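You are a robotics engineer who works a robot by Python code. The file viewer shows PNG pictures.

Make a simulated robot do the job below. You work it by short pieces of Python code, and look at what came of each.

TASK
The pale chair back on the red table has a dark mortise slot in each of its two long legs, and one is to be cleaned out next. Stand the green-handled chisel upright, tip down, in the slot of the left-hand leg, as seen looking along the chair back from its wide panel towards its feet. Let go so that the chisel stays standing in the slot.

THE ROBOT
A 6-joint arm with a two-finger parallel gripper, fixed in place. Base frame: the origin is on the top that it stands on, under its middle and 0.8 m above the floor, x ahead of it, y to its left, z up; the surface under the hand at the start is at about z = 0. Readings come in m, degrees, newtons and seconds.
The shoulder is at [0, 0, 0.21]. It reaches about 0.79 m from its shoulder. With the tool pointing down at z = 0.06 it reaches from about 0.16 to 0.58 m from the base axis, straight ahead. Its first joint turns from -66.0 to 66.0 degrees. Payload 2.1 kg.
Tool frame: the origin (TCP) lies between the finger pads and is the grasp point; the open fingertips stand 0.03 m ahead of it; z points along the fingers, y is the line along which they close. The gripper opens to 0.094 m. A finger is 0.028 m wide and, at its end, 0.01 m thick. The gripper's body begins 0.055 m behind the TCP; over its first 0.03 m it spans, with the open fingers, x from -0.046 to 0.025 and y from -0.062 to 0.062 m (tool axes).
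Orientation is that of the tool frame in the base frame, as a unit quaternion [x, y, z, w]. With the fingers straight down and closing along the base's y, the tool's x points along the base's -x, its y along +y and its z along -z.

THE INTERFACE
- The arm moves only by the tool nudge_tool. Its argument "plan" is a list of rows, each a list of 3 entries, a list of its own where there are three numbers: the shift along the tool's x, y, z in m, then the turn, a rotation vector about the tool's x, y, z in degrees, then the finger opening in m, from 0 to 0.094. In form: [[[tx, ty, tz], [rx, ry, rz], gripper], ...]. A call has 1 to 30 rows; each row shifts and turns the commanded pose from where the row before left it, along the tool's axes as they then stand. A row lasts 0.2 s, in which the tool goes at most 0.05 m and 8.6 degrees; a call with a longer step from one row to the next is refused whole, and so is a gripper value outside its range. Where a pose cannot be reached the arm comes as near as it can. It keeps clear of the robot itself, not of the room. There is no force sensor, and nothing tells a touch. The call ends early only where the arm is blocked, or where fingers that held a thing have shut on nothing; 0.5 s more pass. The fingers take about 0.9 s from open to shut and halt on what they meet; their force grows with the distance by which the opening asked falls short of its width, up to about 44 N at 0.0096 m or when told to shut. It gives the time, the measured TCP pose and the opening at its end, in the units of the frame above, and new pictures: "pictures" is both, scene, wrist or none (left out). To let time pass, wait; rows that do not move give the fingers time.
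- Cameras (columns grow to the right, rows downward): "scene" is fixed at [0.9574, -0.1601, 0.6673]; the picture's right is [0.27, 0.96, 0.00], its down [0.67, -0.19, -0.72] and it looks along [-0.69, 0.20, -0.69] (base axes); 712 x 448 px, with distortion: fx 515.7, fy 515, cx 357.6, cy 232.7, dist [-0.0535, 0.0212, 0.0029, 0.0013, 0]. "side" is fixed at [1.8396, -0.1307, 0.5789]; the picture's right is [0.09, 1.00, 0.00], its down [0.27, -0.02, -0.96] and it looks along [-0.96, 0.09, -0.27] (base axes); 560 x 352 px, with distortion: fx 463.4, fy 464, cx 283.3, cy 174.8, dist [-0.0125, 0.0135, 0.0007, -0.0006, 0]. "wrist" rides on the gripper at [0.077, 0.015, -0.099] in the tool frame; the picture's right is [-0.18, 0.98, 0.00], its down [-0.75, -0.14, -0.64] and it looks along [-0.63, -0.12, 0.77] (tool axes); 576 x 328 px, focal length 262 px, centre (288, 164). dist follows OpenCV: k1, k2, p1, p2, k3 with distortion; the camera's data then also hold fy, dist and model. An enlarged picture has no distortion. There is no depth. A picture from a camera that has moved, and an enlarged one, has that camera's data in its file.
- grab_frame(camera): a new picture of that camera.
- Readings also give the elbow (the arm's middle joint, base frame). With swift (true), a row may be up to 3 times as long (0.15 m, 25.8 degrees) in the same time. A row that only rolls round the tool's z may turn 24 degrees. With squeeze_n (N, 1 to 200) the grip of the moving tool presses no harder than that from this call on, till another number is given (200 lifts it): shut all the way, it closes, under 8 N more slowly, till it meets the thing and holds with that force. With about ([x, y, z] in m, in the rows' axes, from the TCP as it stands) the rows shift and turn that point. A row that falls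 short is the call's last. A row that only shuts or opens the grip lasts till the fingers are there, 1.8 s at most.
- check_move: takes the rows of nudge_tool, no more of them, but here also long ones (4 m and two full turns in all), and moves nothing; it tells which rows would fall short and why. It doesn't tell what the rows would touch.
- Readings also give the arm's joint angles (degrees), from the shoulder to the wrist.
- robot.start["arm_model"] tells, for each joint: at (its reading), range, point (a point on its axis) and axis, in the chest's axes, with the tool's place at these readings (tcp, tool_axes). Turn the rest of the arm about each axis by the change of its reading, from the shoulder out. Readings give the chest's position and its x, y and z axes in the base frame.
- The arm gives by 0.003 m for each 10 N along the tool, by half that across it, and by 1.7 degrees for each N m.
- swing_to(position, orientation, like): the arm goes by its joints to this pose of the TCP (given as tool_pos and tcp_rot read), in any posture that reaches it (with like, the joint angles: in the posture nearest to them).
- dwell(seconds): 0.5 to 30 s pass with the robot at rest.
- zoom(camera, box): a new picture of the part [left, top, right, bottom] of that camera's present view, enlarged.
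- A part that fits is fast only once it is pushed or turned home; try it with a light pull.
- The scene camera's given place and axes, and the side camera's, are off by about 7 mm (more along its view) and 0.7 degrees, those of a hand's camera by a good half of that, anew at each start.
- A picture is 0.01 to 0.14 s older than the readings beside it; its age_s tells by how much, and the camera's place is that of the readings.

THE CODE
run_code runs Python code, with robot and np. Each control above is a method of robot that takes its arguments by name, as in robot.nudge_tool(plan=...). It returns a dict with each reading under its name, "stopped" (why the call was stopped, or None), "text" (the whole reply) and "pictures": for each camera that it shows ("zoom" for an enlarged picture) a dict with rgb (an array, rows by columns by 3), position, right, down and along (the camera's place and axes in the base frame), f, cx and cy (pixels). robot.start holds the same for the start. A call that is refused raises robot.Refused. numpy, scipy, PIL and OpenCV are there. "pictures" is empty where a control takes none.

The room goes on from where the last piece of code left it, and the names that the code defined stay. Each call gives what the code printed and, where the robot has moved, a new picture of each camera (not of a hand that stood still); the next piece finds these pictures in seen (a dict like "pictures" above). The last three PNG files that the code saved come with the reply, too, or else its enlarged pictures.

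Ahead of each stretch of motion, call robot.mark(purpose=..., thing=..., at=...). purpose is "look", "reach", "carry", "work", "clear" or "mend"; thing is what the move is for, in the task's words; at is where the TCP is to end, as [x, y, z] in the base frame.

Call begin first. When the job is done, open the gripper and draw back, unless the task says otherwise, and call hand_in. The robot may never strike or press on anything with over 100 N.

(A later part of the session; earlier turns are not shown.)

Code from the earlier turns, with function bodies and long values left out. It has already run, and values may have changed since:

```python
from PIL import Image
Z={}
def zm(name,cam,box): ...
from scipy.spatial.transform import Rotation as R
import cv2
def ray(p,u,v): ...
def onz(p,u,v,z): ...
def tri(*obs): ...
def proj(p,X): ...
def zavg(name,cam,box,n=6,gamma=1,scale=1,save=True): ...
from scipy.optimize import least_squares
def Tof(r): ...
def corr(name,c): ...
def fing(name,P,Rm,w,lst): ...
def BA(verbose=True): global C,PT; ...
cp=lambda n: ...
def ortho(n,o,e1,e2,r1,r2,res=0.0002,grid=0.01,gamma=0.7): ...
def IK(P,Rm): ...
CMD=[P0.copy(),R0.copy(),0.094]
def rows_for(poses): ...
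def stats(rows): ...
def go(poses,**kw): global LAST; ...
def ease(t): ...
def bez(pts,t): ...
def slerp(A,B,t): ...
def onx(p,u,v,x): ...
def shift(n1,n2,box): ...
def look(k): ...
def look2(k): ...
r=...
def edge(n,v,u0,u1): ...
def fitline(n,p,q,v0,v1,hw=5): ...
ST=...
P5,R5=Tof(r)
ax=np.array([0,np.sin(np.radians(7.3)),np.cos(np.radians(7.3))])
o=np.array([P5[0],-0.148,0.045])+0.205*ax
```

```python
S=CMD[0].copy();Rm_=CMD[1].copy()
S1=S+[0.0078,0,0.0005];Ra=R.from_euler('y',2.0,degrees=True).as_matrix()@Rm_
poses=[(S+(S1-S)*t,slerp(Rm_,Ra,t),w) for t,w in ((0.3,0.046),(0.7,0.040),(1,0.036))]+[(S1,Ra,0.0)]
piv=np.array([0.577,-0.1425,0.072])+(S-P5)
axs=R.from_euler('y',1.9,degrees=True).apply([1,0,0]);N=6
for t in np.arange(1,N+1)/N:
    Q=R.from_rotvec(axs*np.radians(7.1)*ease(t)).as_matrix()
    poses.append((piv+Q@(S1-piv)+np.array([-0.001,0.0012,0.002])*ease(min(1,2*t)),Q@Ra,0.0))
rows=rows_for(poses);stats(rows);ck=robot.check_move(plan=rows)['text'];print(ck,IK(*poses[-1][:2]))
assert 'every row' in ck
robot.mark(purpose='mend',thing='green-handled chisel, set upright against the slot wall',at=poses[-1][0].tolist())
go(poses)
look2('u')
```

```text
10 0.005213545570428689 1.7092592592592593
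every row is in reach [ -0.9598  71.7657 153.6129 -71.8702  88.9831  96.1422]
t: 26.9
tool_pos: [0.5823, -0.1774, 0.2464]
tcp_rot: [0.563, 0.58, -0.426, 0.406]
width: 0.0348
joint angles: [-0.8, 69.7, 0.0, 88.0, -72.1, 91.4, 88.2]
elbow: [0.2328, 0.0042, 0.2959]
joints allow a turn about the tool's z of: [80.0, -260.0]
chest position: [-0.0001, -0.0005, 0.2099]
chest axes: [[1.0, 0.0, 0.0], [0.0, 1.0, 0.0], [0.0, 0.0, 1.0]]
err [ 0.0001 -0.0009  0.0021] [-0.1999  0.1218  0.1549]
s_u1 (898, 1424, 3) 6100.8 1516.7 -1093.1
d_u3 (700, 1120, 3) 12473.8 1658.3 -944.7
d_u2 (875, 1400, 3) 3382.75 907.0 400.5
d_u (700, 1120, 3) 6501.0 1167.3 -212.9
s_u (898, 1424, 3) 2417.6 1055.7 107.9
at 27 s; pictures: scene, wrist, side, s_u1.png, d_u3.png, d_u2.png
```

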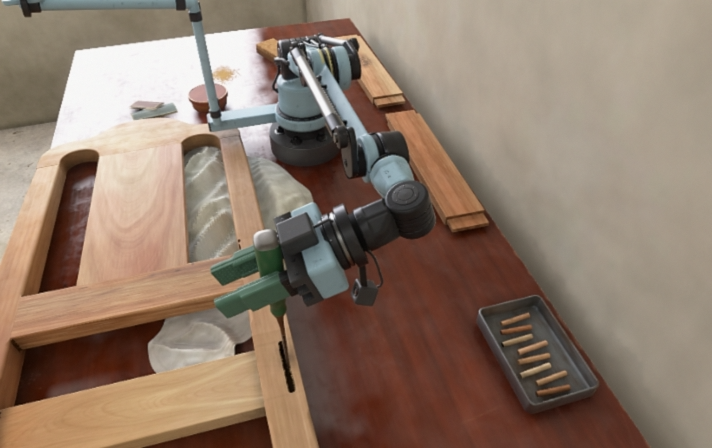

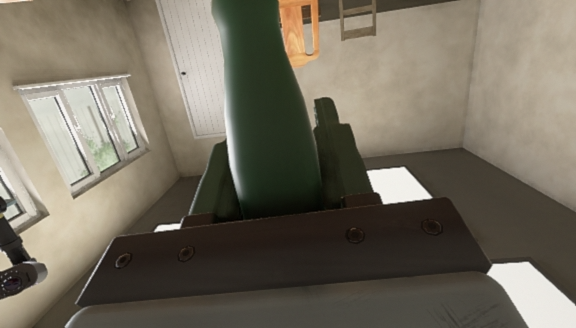

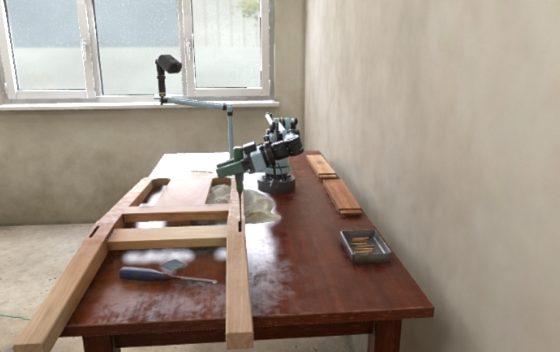

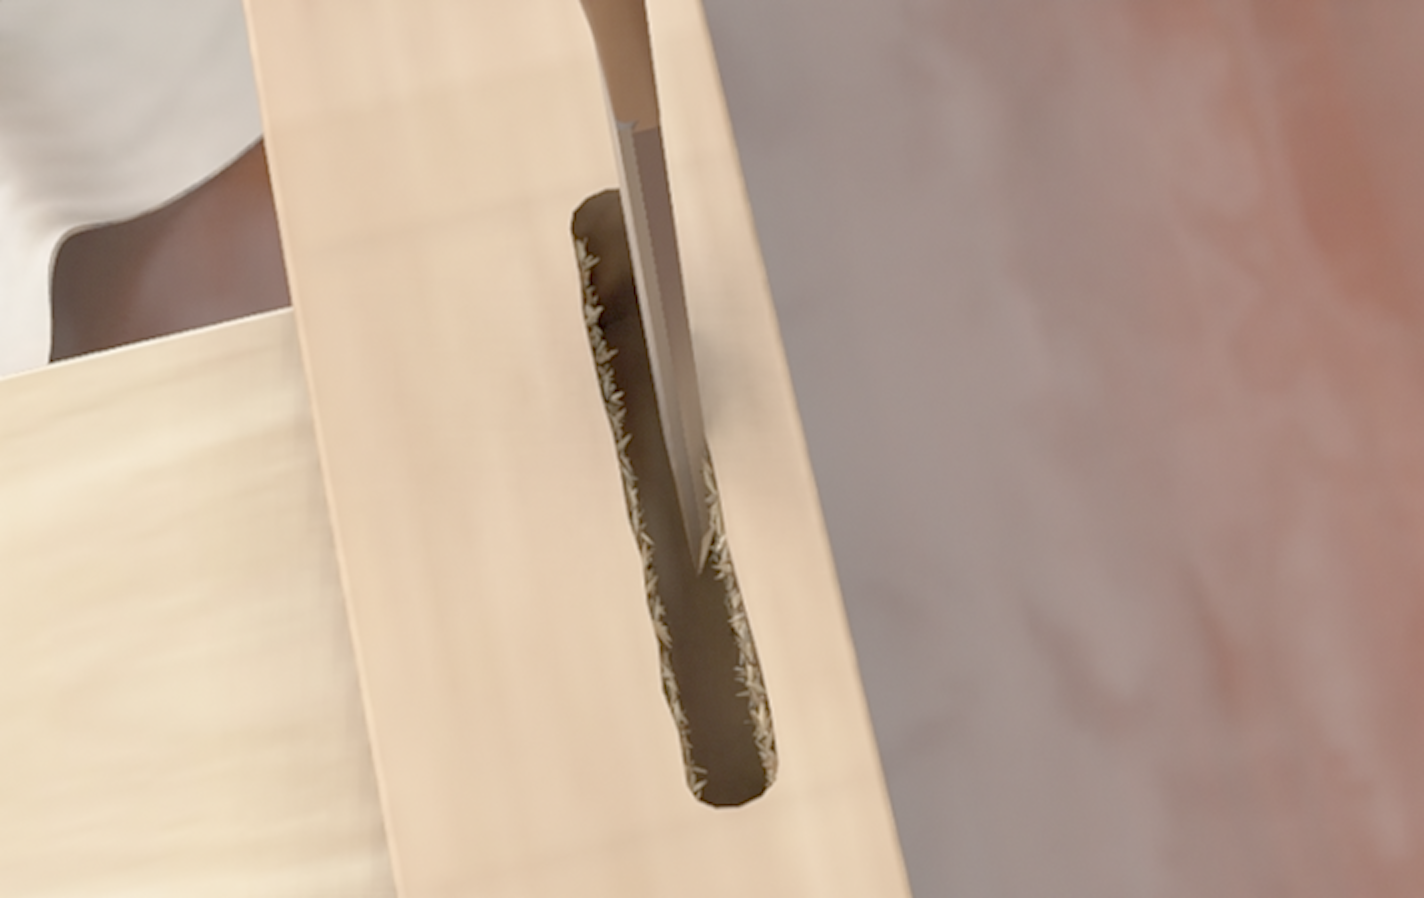

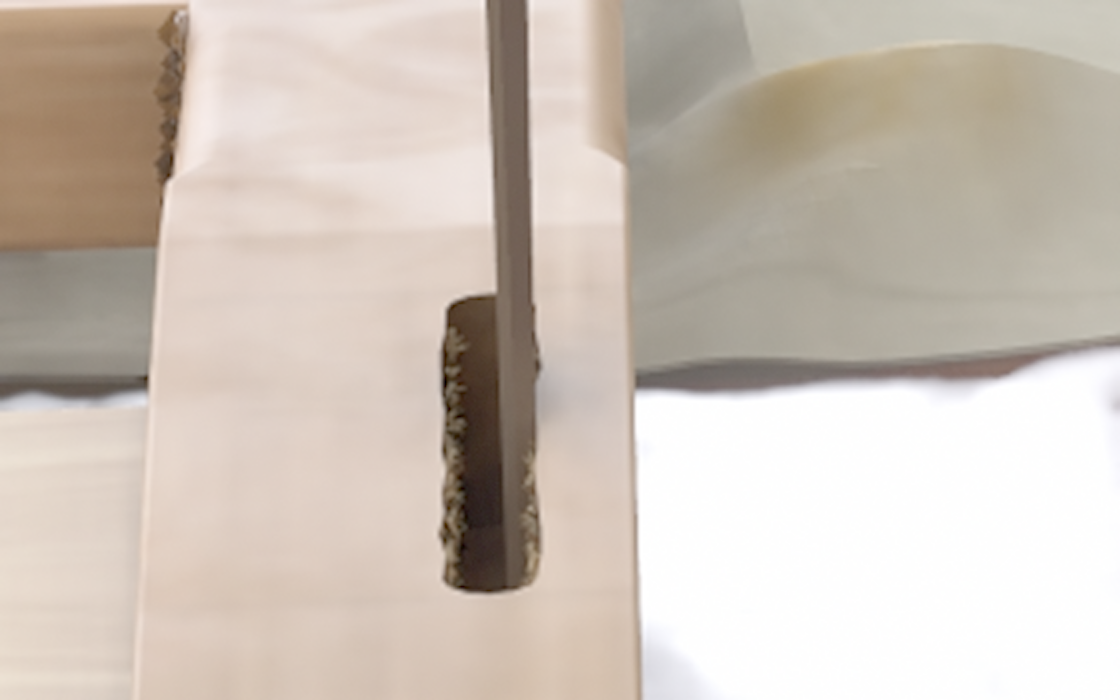

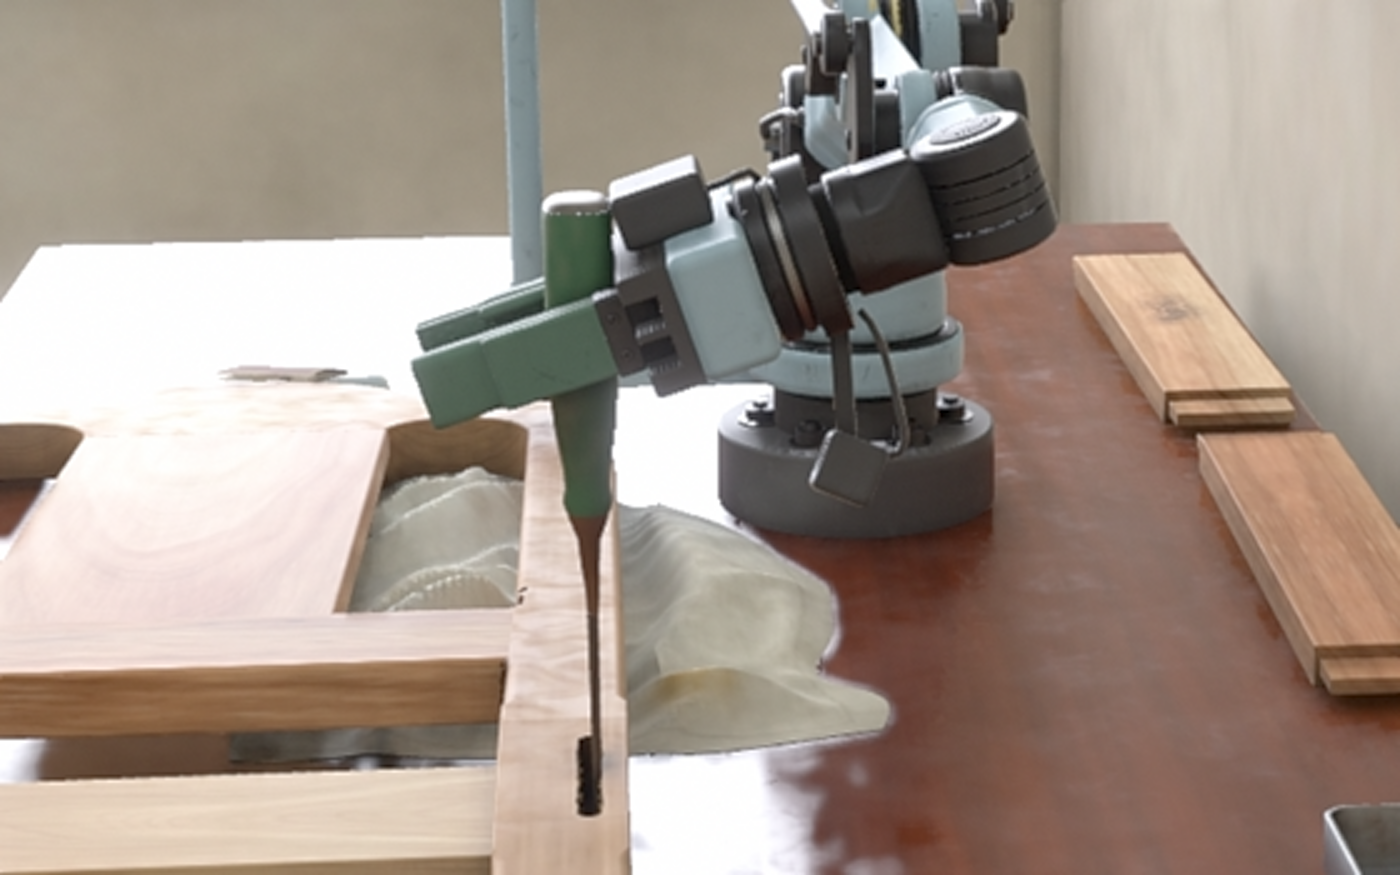

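```python
def blade(k,L,xc=0.576,lean=0.0):
    n='s_'+k+'1';p=cp(n);out=[]
    nrm=np.array([np.cos(np.radians(lean)),0,-np.sin(np.radians(lean))])
    def onp(u,v,dx):
        o,d=ray(p,u,v);return o+d*((np.array([xc+dx,0,0.045])-o)@nrm)/(d@nrm)
    for (pp,qq),dx,(v0,v1) in zip(L,(-.0094,.0094,.0074),((90,390),(150,420),(150,420))):
        c=fitline(n,pp,qq,v0,v1,hw=3);A=onp(c[0]+c[1]*100,100,dx);B=onp(c[0]+c[1]*500,500,dx)
        f=lambda z:1000*(A[1]+(B[1]-A[1])*(z-A[2])/(B[2]-A[2]))
        out.append((round(f(.072),2),round(f(.045),2),round(np.degrees(np.arctan((A[1]-B[1])/(A[2]-B[2]))),2)))
    print(k,[tuple(map(float,o)) for o in out])
def sideface(k,pp,qq,x=0.584):
    n='d_'+k+'3';c=fitline(n,pp,qq,10,290,hw=5);p=cp(n);A=onx(p,c[0],0,x);B=onx(p,c[0]+c[1]*400,400,x)
    print(k,'side face at rim',round(1000*(A[1]+(B[1]-A[1])*(.072-A[2])/(B[2]-A[2])),2),round(np.degrees(np.arctan((A[1]-B[1])/(A[2]-B[2]))),2))
ST['u']=[((597,50),(668,450)),((616,125),(699,575)),((660,130),(707,450))]
blade('k',ST['k']);blade('r',ST['r'],0.5765,2.1);blade('u',ST['u'],0.575,2.1)
sideface('k',(627,5),(541,400));sideface('n',(538,5),(532,400));sideface('r',(580,5),(538,400));sideface('u',(527,5),(532,300))
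s1=shift('s_r','s_u',(700,88,790,190));s2=shift('d_r2','d_u2',(608,192,672,250));print(s1,s2)
print('butt',tri((cp('s_u'),752+s1[0],124+s1[1]),(cp('d_u2'),576,202)))
print('tip',onz(cp('s_u1'),699,575,0.047))
print('shoulder',tri((cp('s_u1'),622,124),(cp('d_u2'),590,616)))
Image.fromarray(Z['s_u']['rgb'].astype(np.uint8)).save('o.png');Image.fromarray(Z['d_u']['rgb'].astype(np.uint8)).save('o2.png')
```

```text
k [(-146.77, -152.78, 12.57), (-146.57, -152.49, 12.36), (-142.65, -148.95, 13.14)]
r [(-146.87, -150.08, 6.78), (-146.56, -149.67, 6.59), (-142.76, -146.26, 7.37)]
u [(-146.91, -146.8, -0.23), (-146.68, -146.54, -0.31), (-142.91, -143.1, 0.4)]
k side face at rim -142.88 13.44
n side face at rim -143.27 2.44
r side face at rim -142.62 7.49
u side face at rim -142.83 0.49
[-129.9313   13.9905    0.9673] [-70.7057  -7.9304   0.9097]
butt (array([ 0.5844, -0.1467,  0.3023]), [0.0001, 0.0001])
tip [ 0.5859 -0.1462  0.047 ]
shoulder (array([ 0.5871, -0.1461,  0.1379]), [0.0003, 0.0003])
at 27 s; pictures: o.png, o2.png
```

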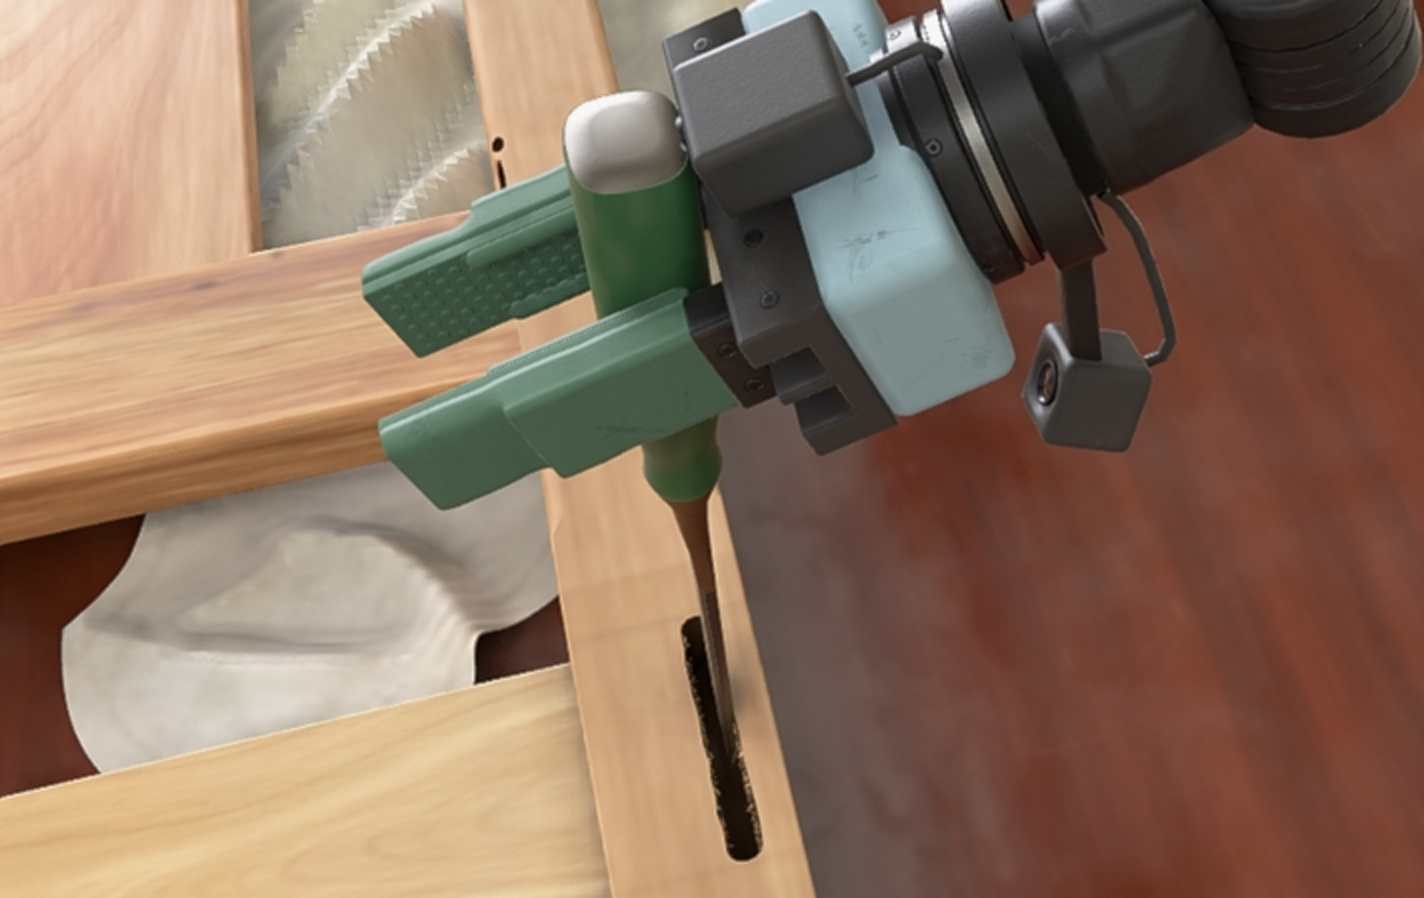

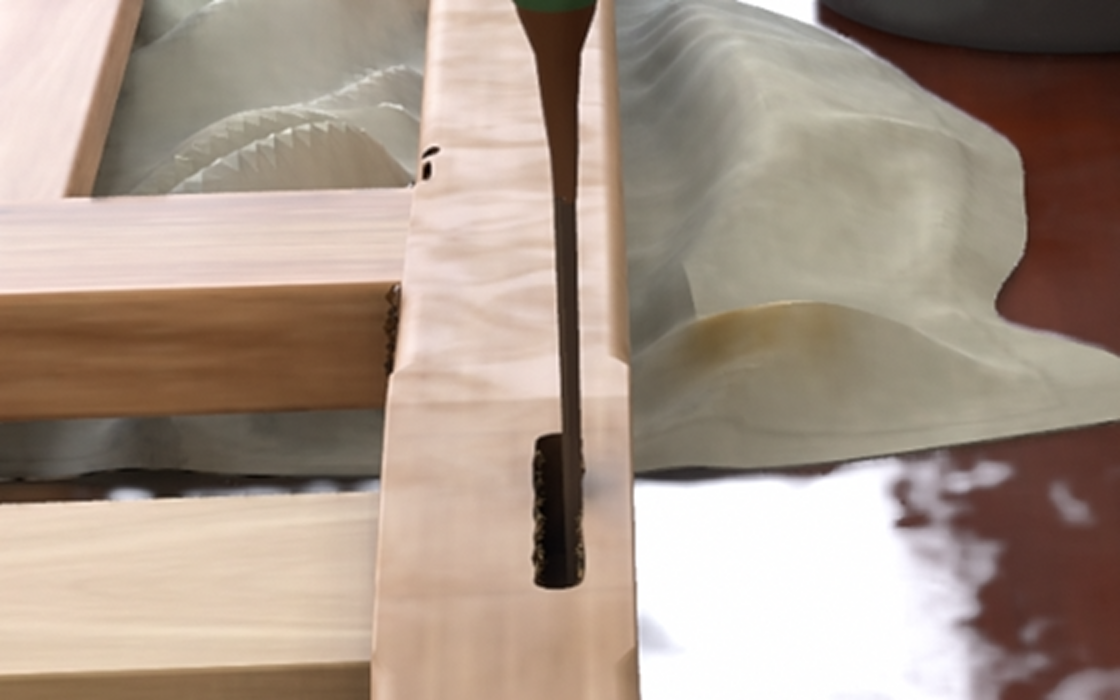

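```python
def vcheck(n,pp,qq,v0,v1,hw=5):
    c=fitline(n,pp,qq,v0,v1,hw);p=cp(n);d1=ray(p,c[0]+c[1]*v0,v0)[1];d2=ray(p,c[0]+c[1]*v1,v1)[1];nn=np.cross(d1,d2);nn/=np.linalg.norm(nn)
    print(n,c,'apparent lean to +y',np.degrees(np.arctan(-nn[2]/nn[1])))
vcheck('d_k2',(502,0),(510,230),5,225);vcheck('d_k2',(535,0),(541,230),5,225)
zavg('d_win','side',[60,0,320,150],n=1,scale=2.5)
```

```text
d_k2 [500.5544   0.0347] apparent lean to +y 0.02298996429702607
d_k2 [533.6532   0.0403] apparent lean to +y -0.4436780127258207
d_win (875, 1400, 3) 2489.25 1202.75 960.75
at 27 s; pictures: d_win.png
```

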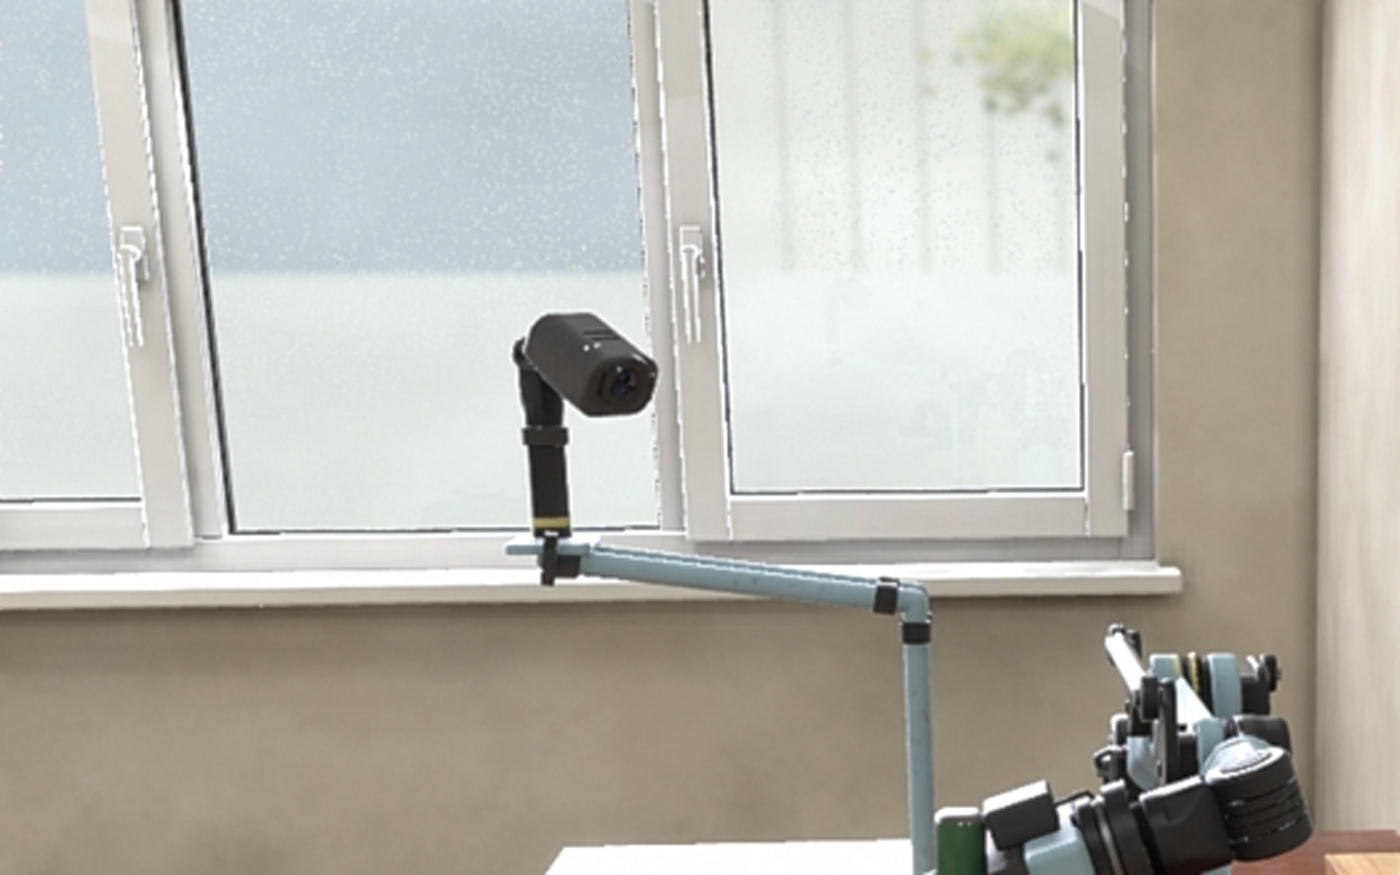

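```python
vcheck('d_win',(709,0),(735,490),10,480,4);vcheck('d_win',(1075,0),(1082,490),150,480,4);vcheck('d_win',(182,0),(237,530),10,520,4);vcheck('d_win',(1154,0),(1157,555),10,550,4);vcheck('d_win',(630,0),(660,525),10,300,4)
```

```text
d_win [707.7695   0.053 ] apparent lean to +y -0.014321482282093269
d_win [1079.9272   -0.0001] apparent lean to +y 0.9008353670016216
d_win [178.8171   0.1057] apparent lean to +y 0.06503285475779509
d_win [1151.3303    0.0046] apparent lean to +y 0.169953694223886
d_win [628.3154   0.061 ] apparent lean to +y -0.011087476778148439
at 27 s; pictures: none, as the robot has not moved
```

```python
P6,R6=Tof(LAST)
print('ferrule',onx(cp('d_u2'),587.5,500,0.581))
S=CMD[0].copy();Ra=CMD[1].copy();piv=np.array([0.577,-0.1428,0.072])+(S-P6);poses=[]
for t in (0.5,1):
    Q=R.from_rotvec(axs*np.radians(-0.5)*t).as_matrix()
    poses.append((piv+Q@(S-piv)+np.array([0,0.0003,0.0012])*min(1,2*t),Q@Ra,0.0))
robot.mark(purpose='mend',thing='green-handled chisel, rested on the slot wall',at=poses[-1][0].tolist())
go(poses)
look2('v')
s2=shift('d_u2','d_v2',(540,185,605,240));print('butt side mm',s2*[.381,.381,1],'butt scene',shift('s_u','s_v',(560,88,660,200)))
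s3=shift('s_u1','s_v1',(600,90,670,160));s4=shift('s_u1','s_v1',(675,510,706,585));print('shoulder',s3,'tip',s4)
ST['v']=[((p[0]+s3[0],p[1]),(q[0],q[1])) for p,q in ST['u']]
blade('v',ST['v'],0.575,2.1);sideface('v',(530,5),(533,300))
```

```text
ferrule [ 0.581  -0.1456  0.1834]
t: 27.6
tool_pos: [0.5814, -0.1774, 0.2463]
tcp_rot: [0.561, 0.578, -0.43, 0.408]
width: 0.0348
joint angles: [-1.0, 69.6, 0.0, 88.3, -72.7, 91.6, 88.1]
elbow: [0.2367, 0.0052, 0.2961]
joints allow a turn about the tool's z of: [80.0, -260.0]
chest position: [-0.0001, -0.0005, 0.2099]
chest axes: [[1.0, 0.0, 0.0], [0.0, 1.0, 0.0], [0.0, 0.0, 1.0]]
err [-0.0008 -0.0027  0.0005] [-0.2856  0.2527  0.0522]
s_v1 (898, 1424, 3) 6100.8 1516.7 -1093.1
d_v3 (700, 1120, 3) 12473.8 1658.3 -944.7
d_v2 (875, 1400, 3) 3382.75 907.0 400.5
d_v (700, 1120, 3) 6501.0 1167.3 -212.9
s_v (898, 1424, 3) 2417.6 1055.7 107.9
butt side mm [ 1.9075 -0.8349  0.9876] butt scene [ 9.1253 -5.1065  0.994 ]
shoulder [  3.043  -10.9886   0.9916] tip [-4.7652 -6.7884  0.9772]
v [(-146.92, -147.03, 0.21), (-146.77, -146.88, 0.22), (-143.07, -143.52, 0.97)]
v side face at rim -143.06 1.27
at 28 s; pictures: scene, wrist, side, s_v1.png, d_v3.png, d_v2.png
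```

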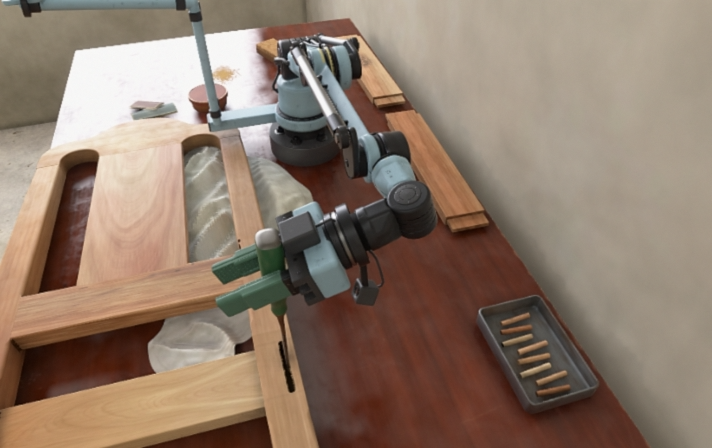

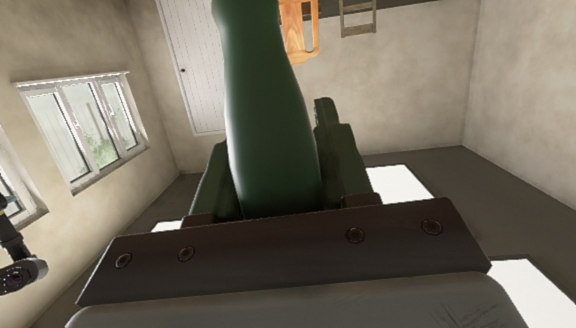

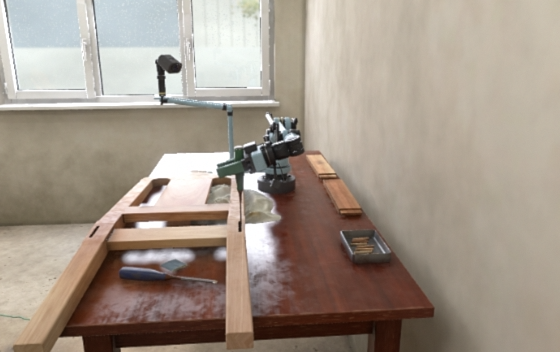

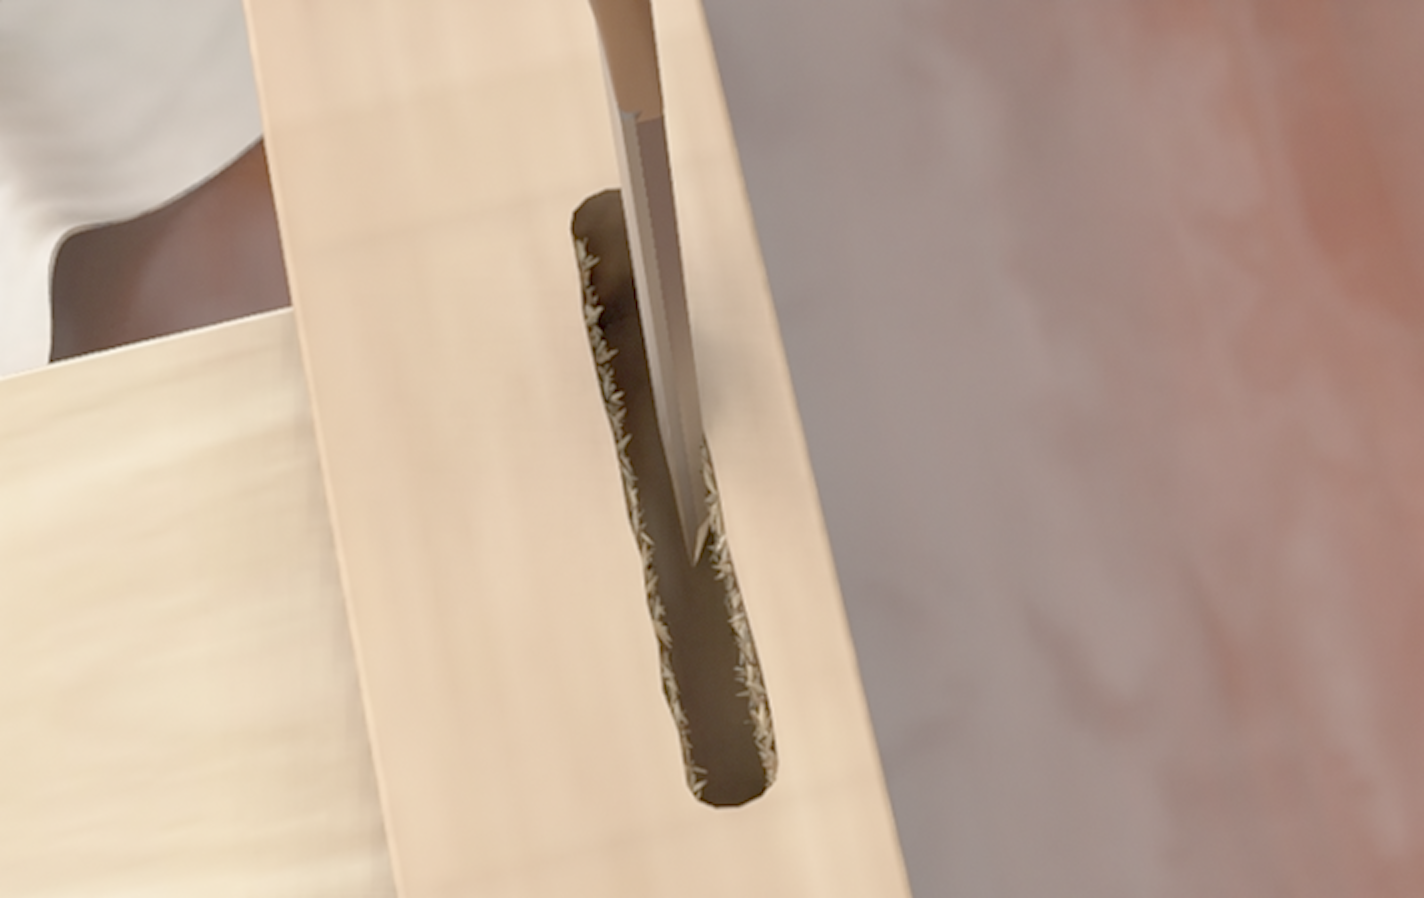

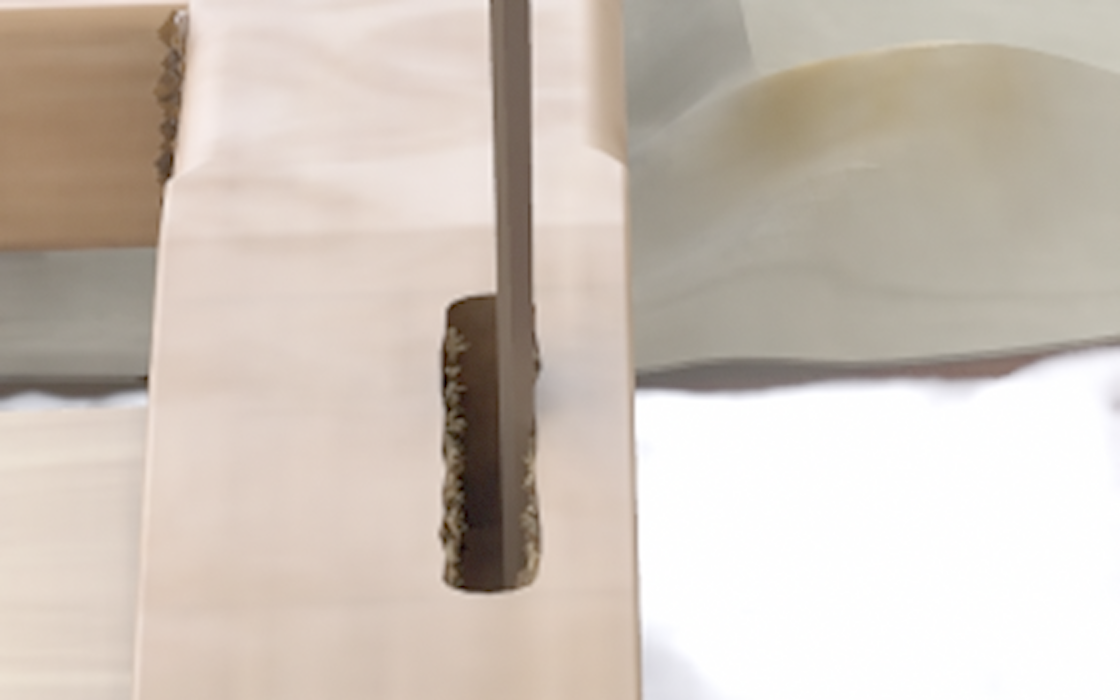

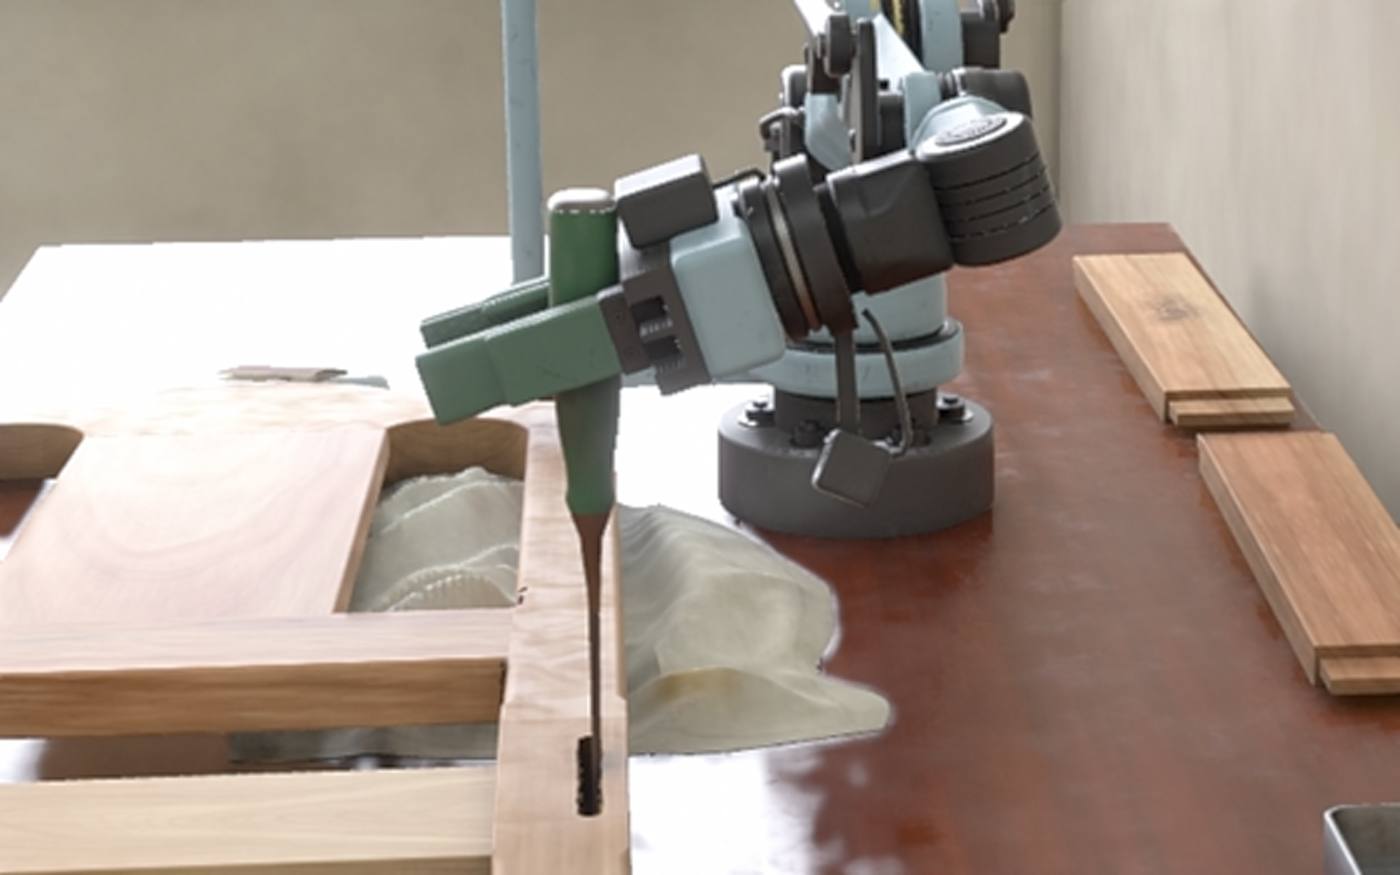

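```python
for k in 'nuv':
    a1=shift('s_n','s_'+k,(615,40,690,150));a2=shift('d_n2','d_'+k+'2',(560,184,622,240))
    b=tri((cp('s_n'),657+a1[0],108+a1[1]),(cp('d_n2'),598+a2[0],199+a2[1]))[0]
    a3=shift('s_n1','s_'+k+'1',(625,75,680,135))
    print(k,a1,a2,'butt',b,'shoulder px',a3)
Image.fromarray(np.hstack([cv2.resize((255*(Z['d_'+k]['rgb'][0:260,u0:u0+110]/255)**.5).astype(np.uint8),None,fx=3,fy=3,interpolation=cv2.INTER_CUBIC) for k,u0 in (('n',520),('r',560),('u',505),('v',505))])).save('o.png')
Image.fromarray(np.hstack([cv2.resize((255*(Z['s_'+k+'1']['rgb'][50:190,u0:u0+85]/255)**.5).astype(np.uint8),None,fx=4,fy=4,interpolation=cv2.INTER_CUBIC) for k,u0 in (('n',600),('r',670),('u',600),('v',600))])).save('o2.png')
```

```text
n [0.0101 0.0013 1.    ] [-0.0015  0.003   1.    ] butt [ 0.5766 -0.1382  0.3016] shoulder px [ 0.0208 -0.0018  1.    ]
u [-25.7303  29.2682   0.9356] [-19.7766   1.7128   0.9654] butt [ 0.5856 -0.1453  0.303 ] shoulder px [-12.0009  22.2332   0.9674]
v [-15.1826  23.8732   0.9567] [-14.807   -0.3857   0.9741] butt [ 0.5854 -0.1432  0.3038] shoulder px [-8.8917 11.3689  0.9825]
at 28 s; pictures: o.png, o2.png
```

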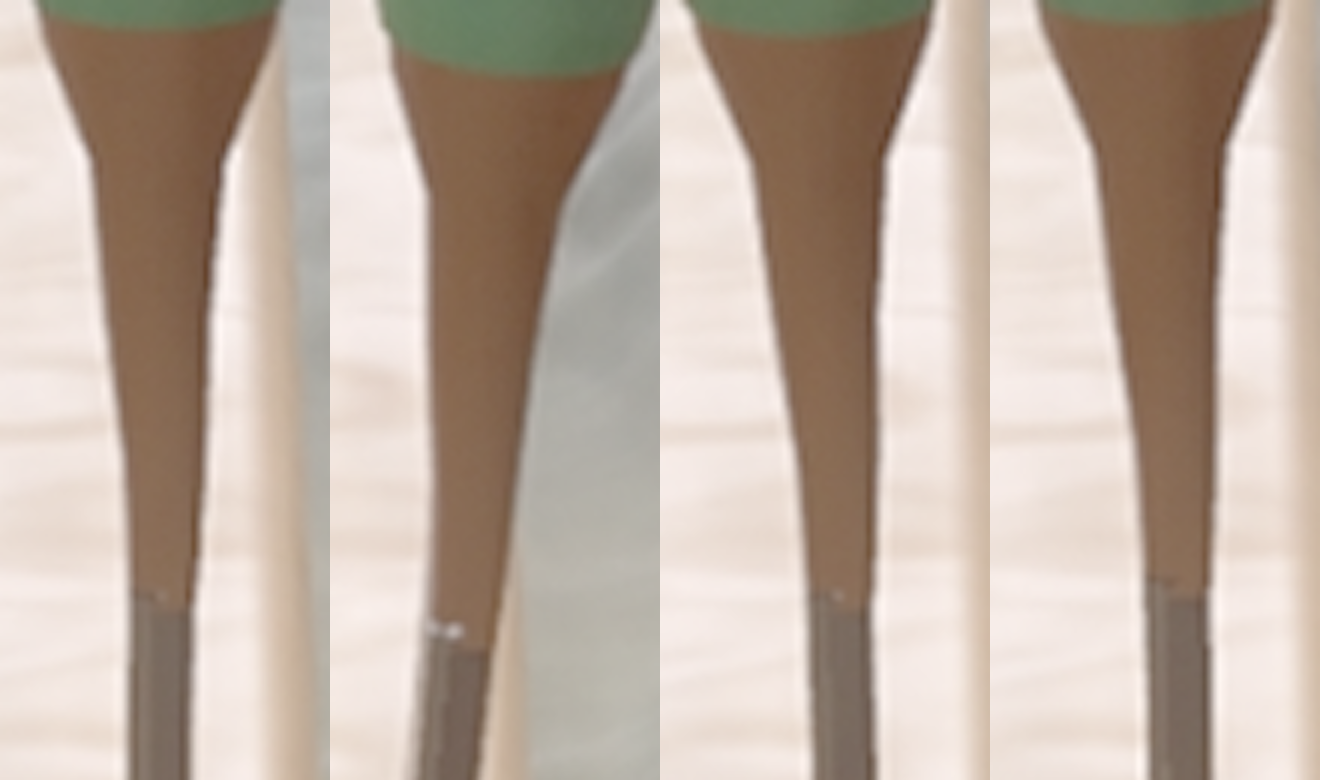

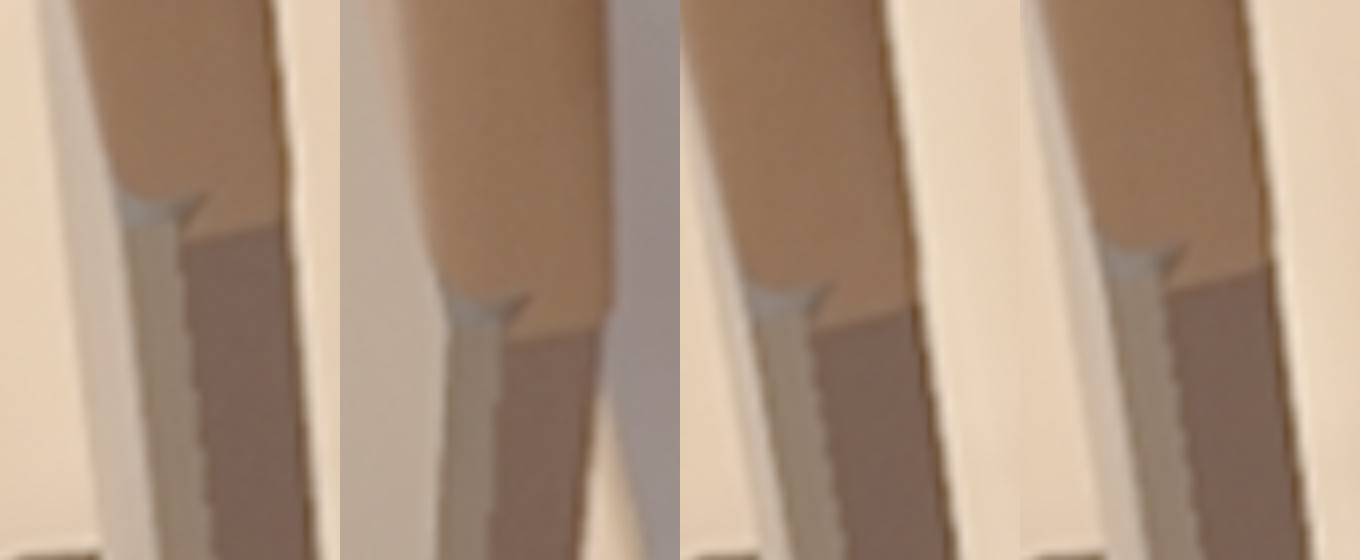

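```python
S=CMD[0].copy();Ra=CMD[1].copy();E=S+[0,0.0002,-0.003];N=3
robot.mark(purpose='mend',thing='green-handled chisel, seated in the slot',at=E.tolist())
go([(S+(E-S)*ease(t),Ra,0.0) for t in np.arange(1,N+1)/N])
def report(k):
    look2(k)
    a1=shift('s_v','s_'+k,(572,82,660,195));a2=shift('d_v2','d_'+k+'2',(545,183,608,240))
    b=tri((cp('s_n'),641.8+a1[0],131.9+a1[1]),(cp('d_n2'),583.2+a2[0],198.6+a2[1]))[0]
    s3=shift('s_v1','s_'+k+'1',(603,80,673,150));s4=shift('s_v1','s_'+k+'1',(670,505,702,580))
    print(k,a1,a2,'butt',b,'shoulder px',s3,'tip px',s4)
    try:
        blade(k,[((p[0]+s3[0]-.12*s3[1],p[1]),(q[0],q[1])) for p,q in ST['v']],0.575,2.1);sideface(k,(530,5),(533,300))
    except Exception as e: print(e)
report('x')
```

```text
t: 28.7
tool_pos: [0.582, -0.177, 0.2443]
tcp_rot: [0.561, 0.577, -0.432, 0.408]
width: 0.0348
joint angles: [-1.1, 69.9, 0.0, 88.7, -72.8, 91.8, 88.1]
elbow: [0.2351, 0.0022, 0.298]
joints allow a turn about the tool's z of: [80.0, -260.0]
chest position: [-0.0001, -0.0005, 0.2099]
chest axes: [[1.0, 0.0, 0.0], [0.0, 1.0, 0.0], [0.0, 0.0, 1.0]]
err [-0.0002 -0.0025  0.0015] [-0.4669  0.3349 -0.1057]
s_x1 (898, 1424, 3) 6100.8 1516.7 -1093.1
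d_x3 (700, 1120, 3) 12473.8 1658.3 -944.7
d_x2 (875, 1400, 3) 3382.75 907.0 400.5
d_x (700, 1120, 3) 6501.0 1167.3 -212.9
s_x (898, 1424, 3) 2417.6 1055.7 107.9
x [5.0103 9.2761 0.9972] [2.4042 7.1501 0.9831] butt [ 0.5857 -0.1424  0.3011] shoulder px [ 5.0222 14.9891  0.9976] tip px [ 2.3149 11.8145  0.956 ]
x [(-146.79, -146.94, 0.33), (-146.66, -146.84, 0.38), (-142.9, -143.44, 1.13)]
x side face at rim -142.7 0.89
at 29 s; pictures: scene, wrist, side, s_x1.png, d_x3.png, d_x2.png
```

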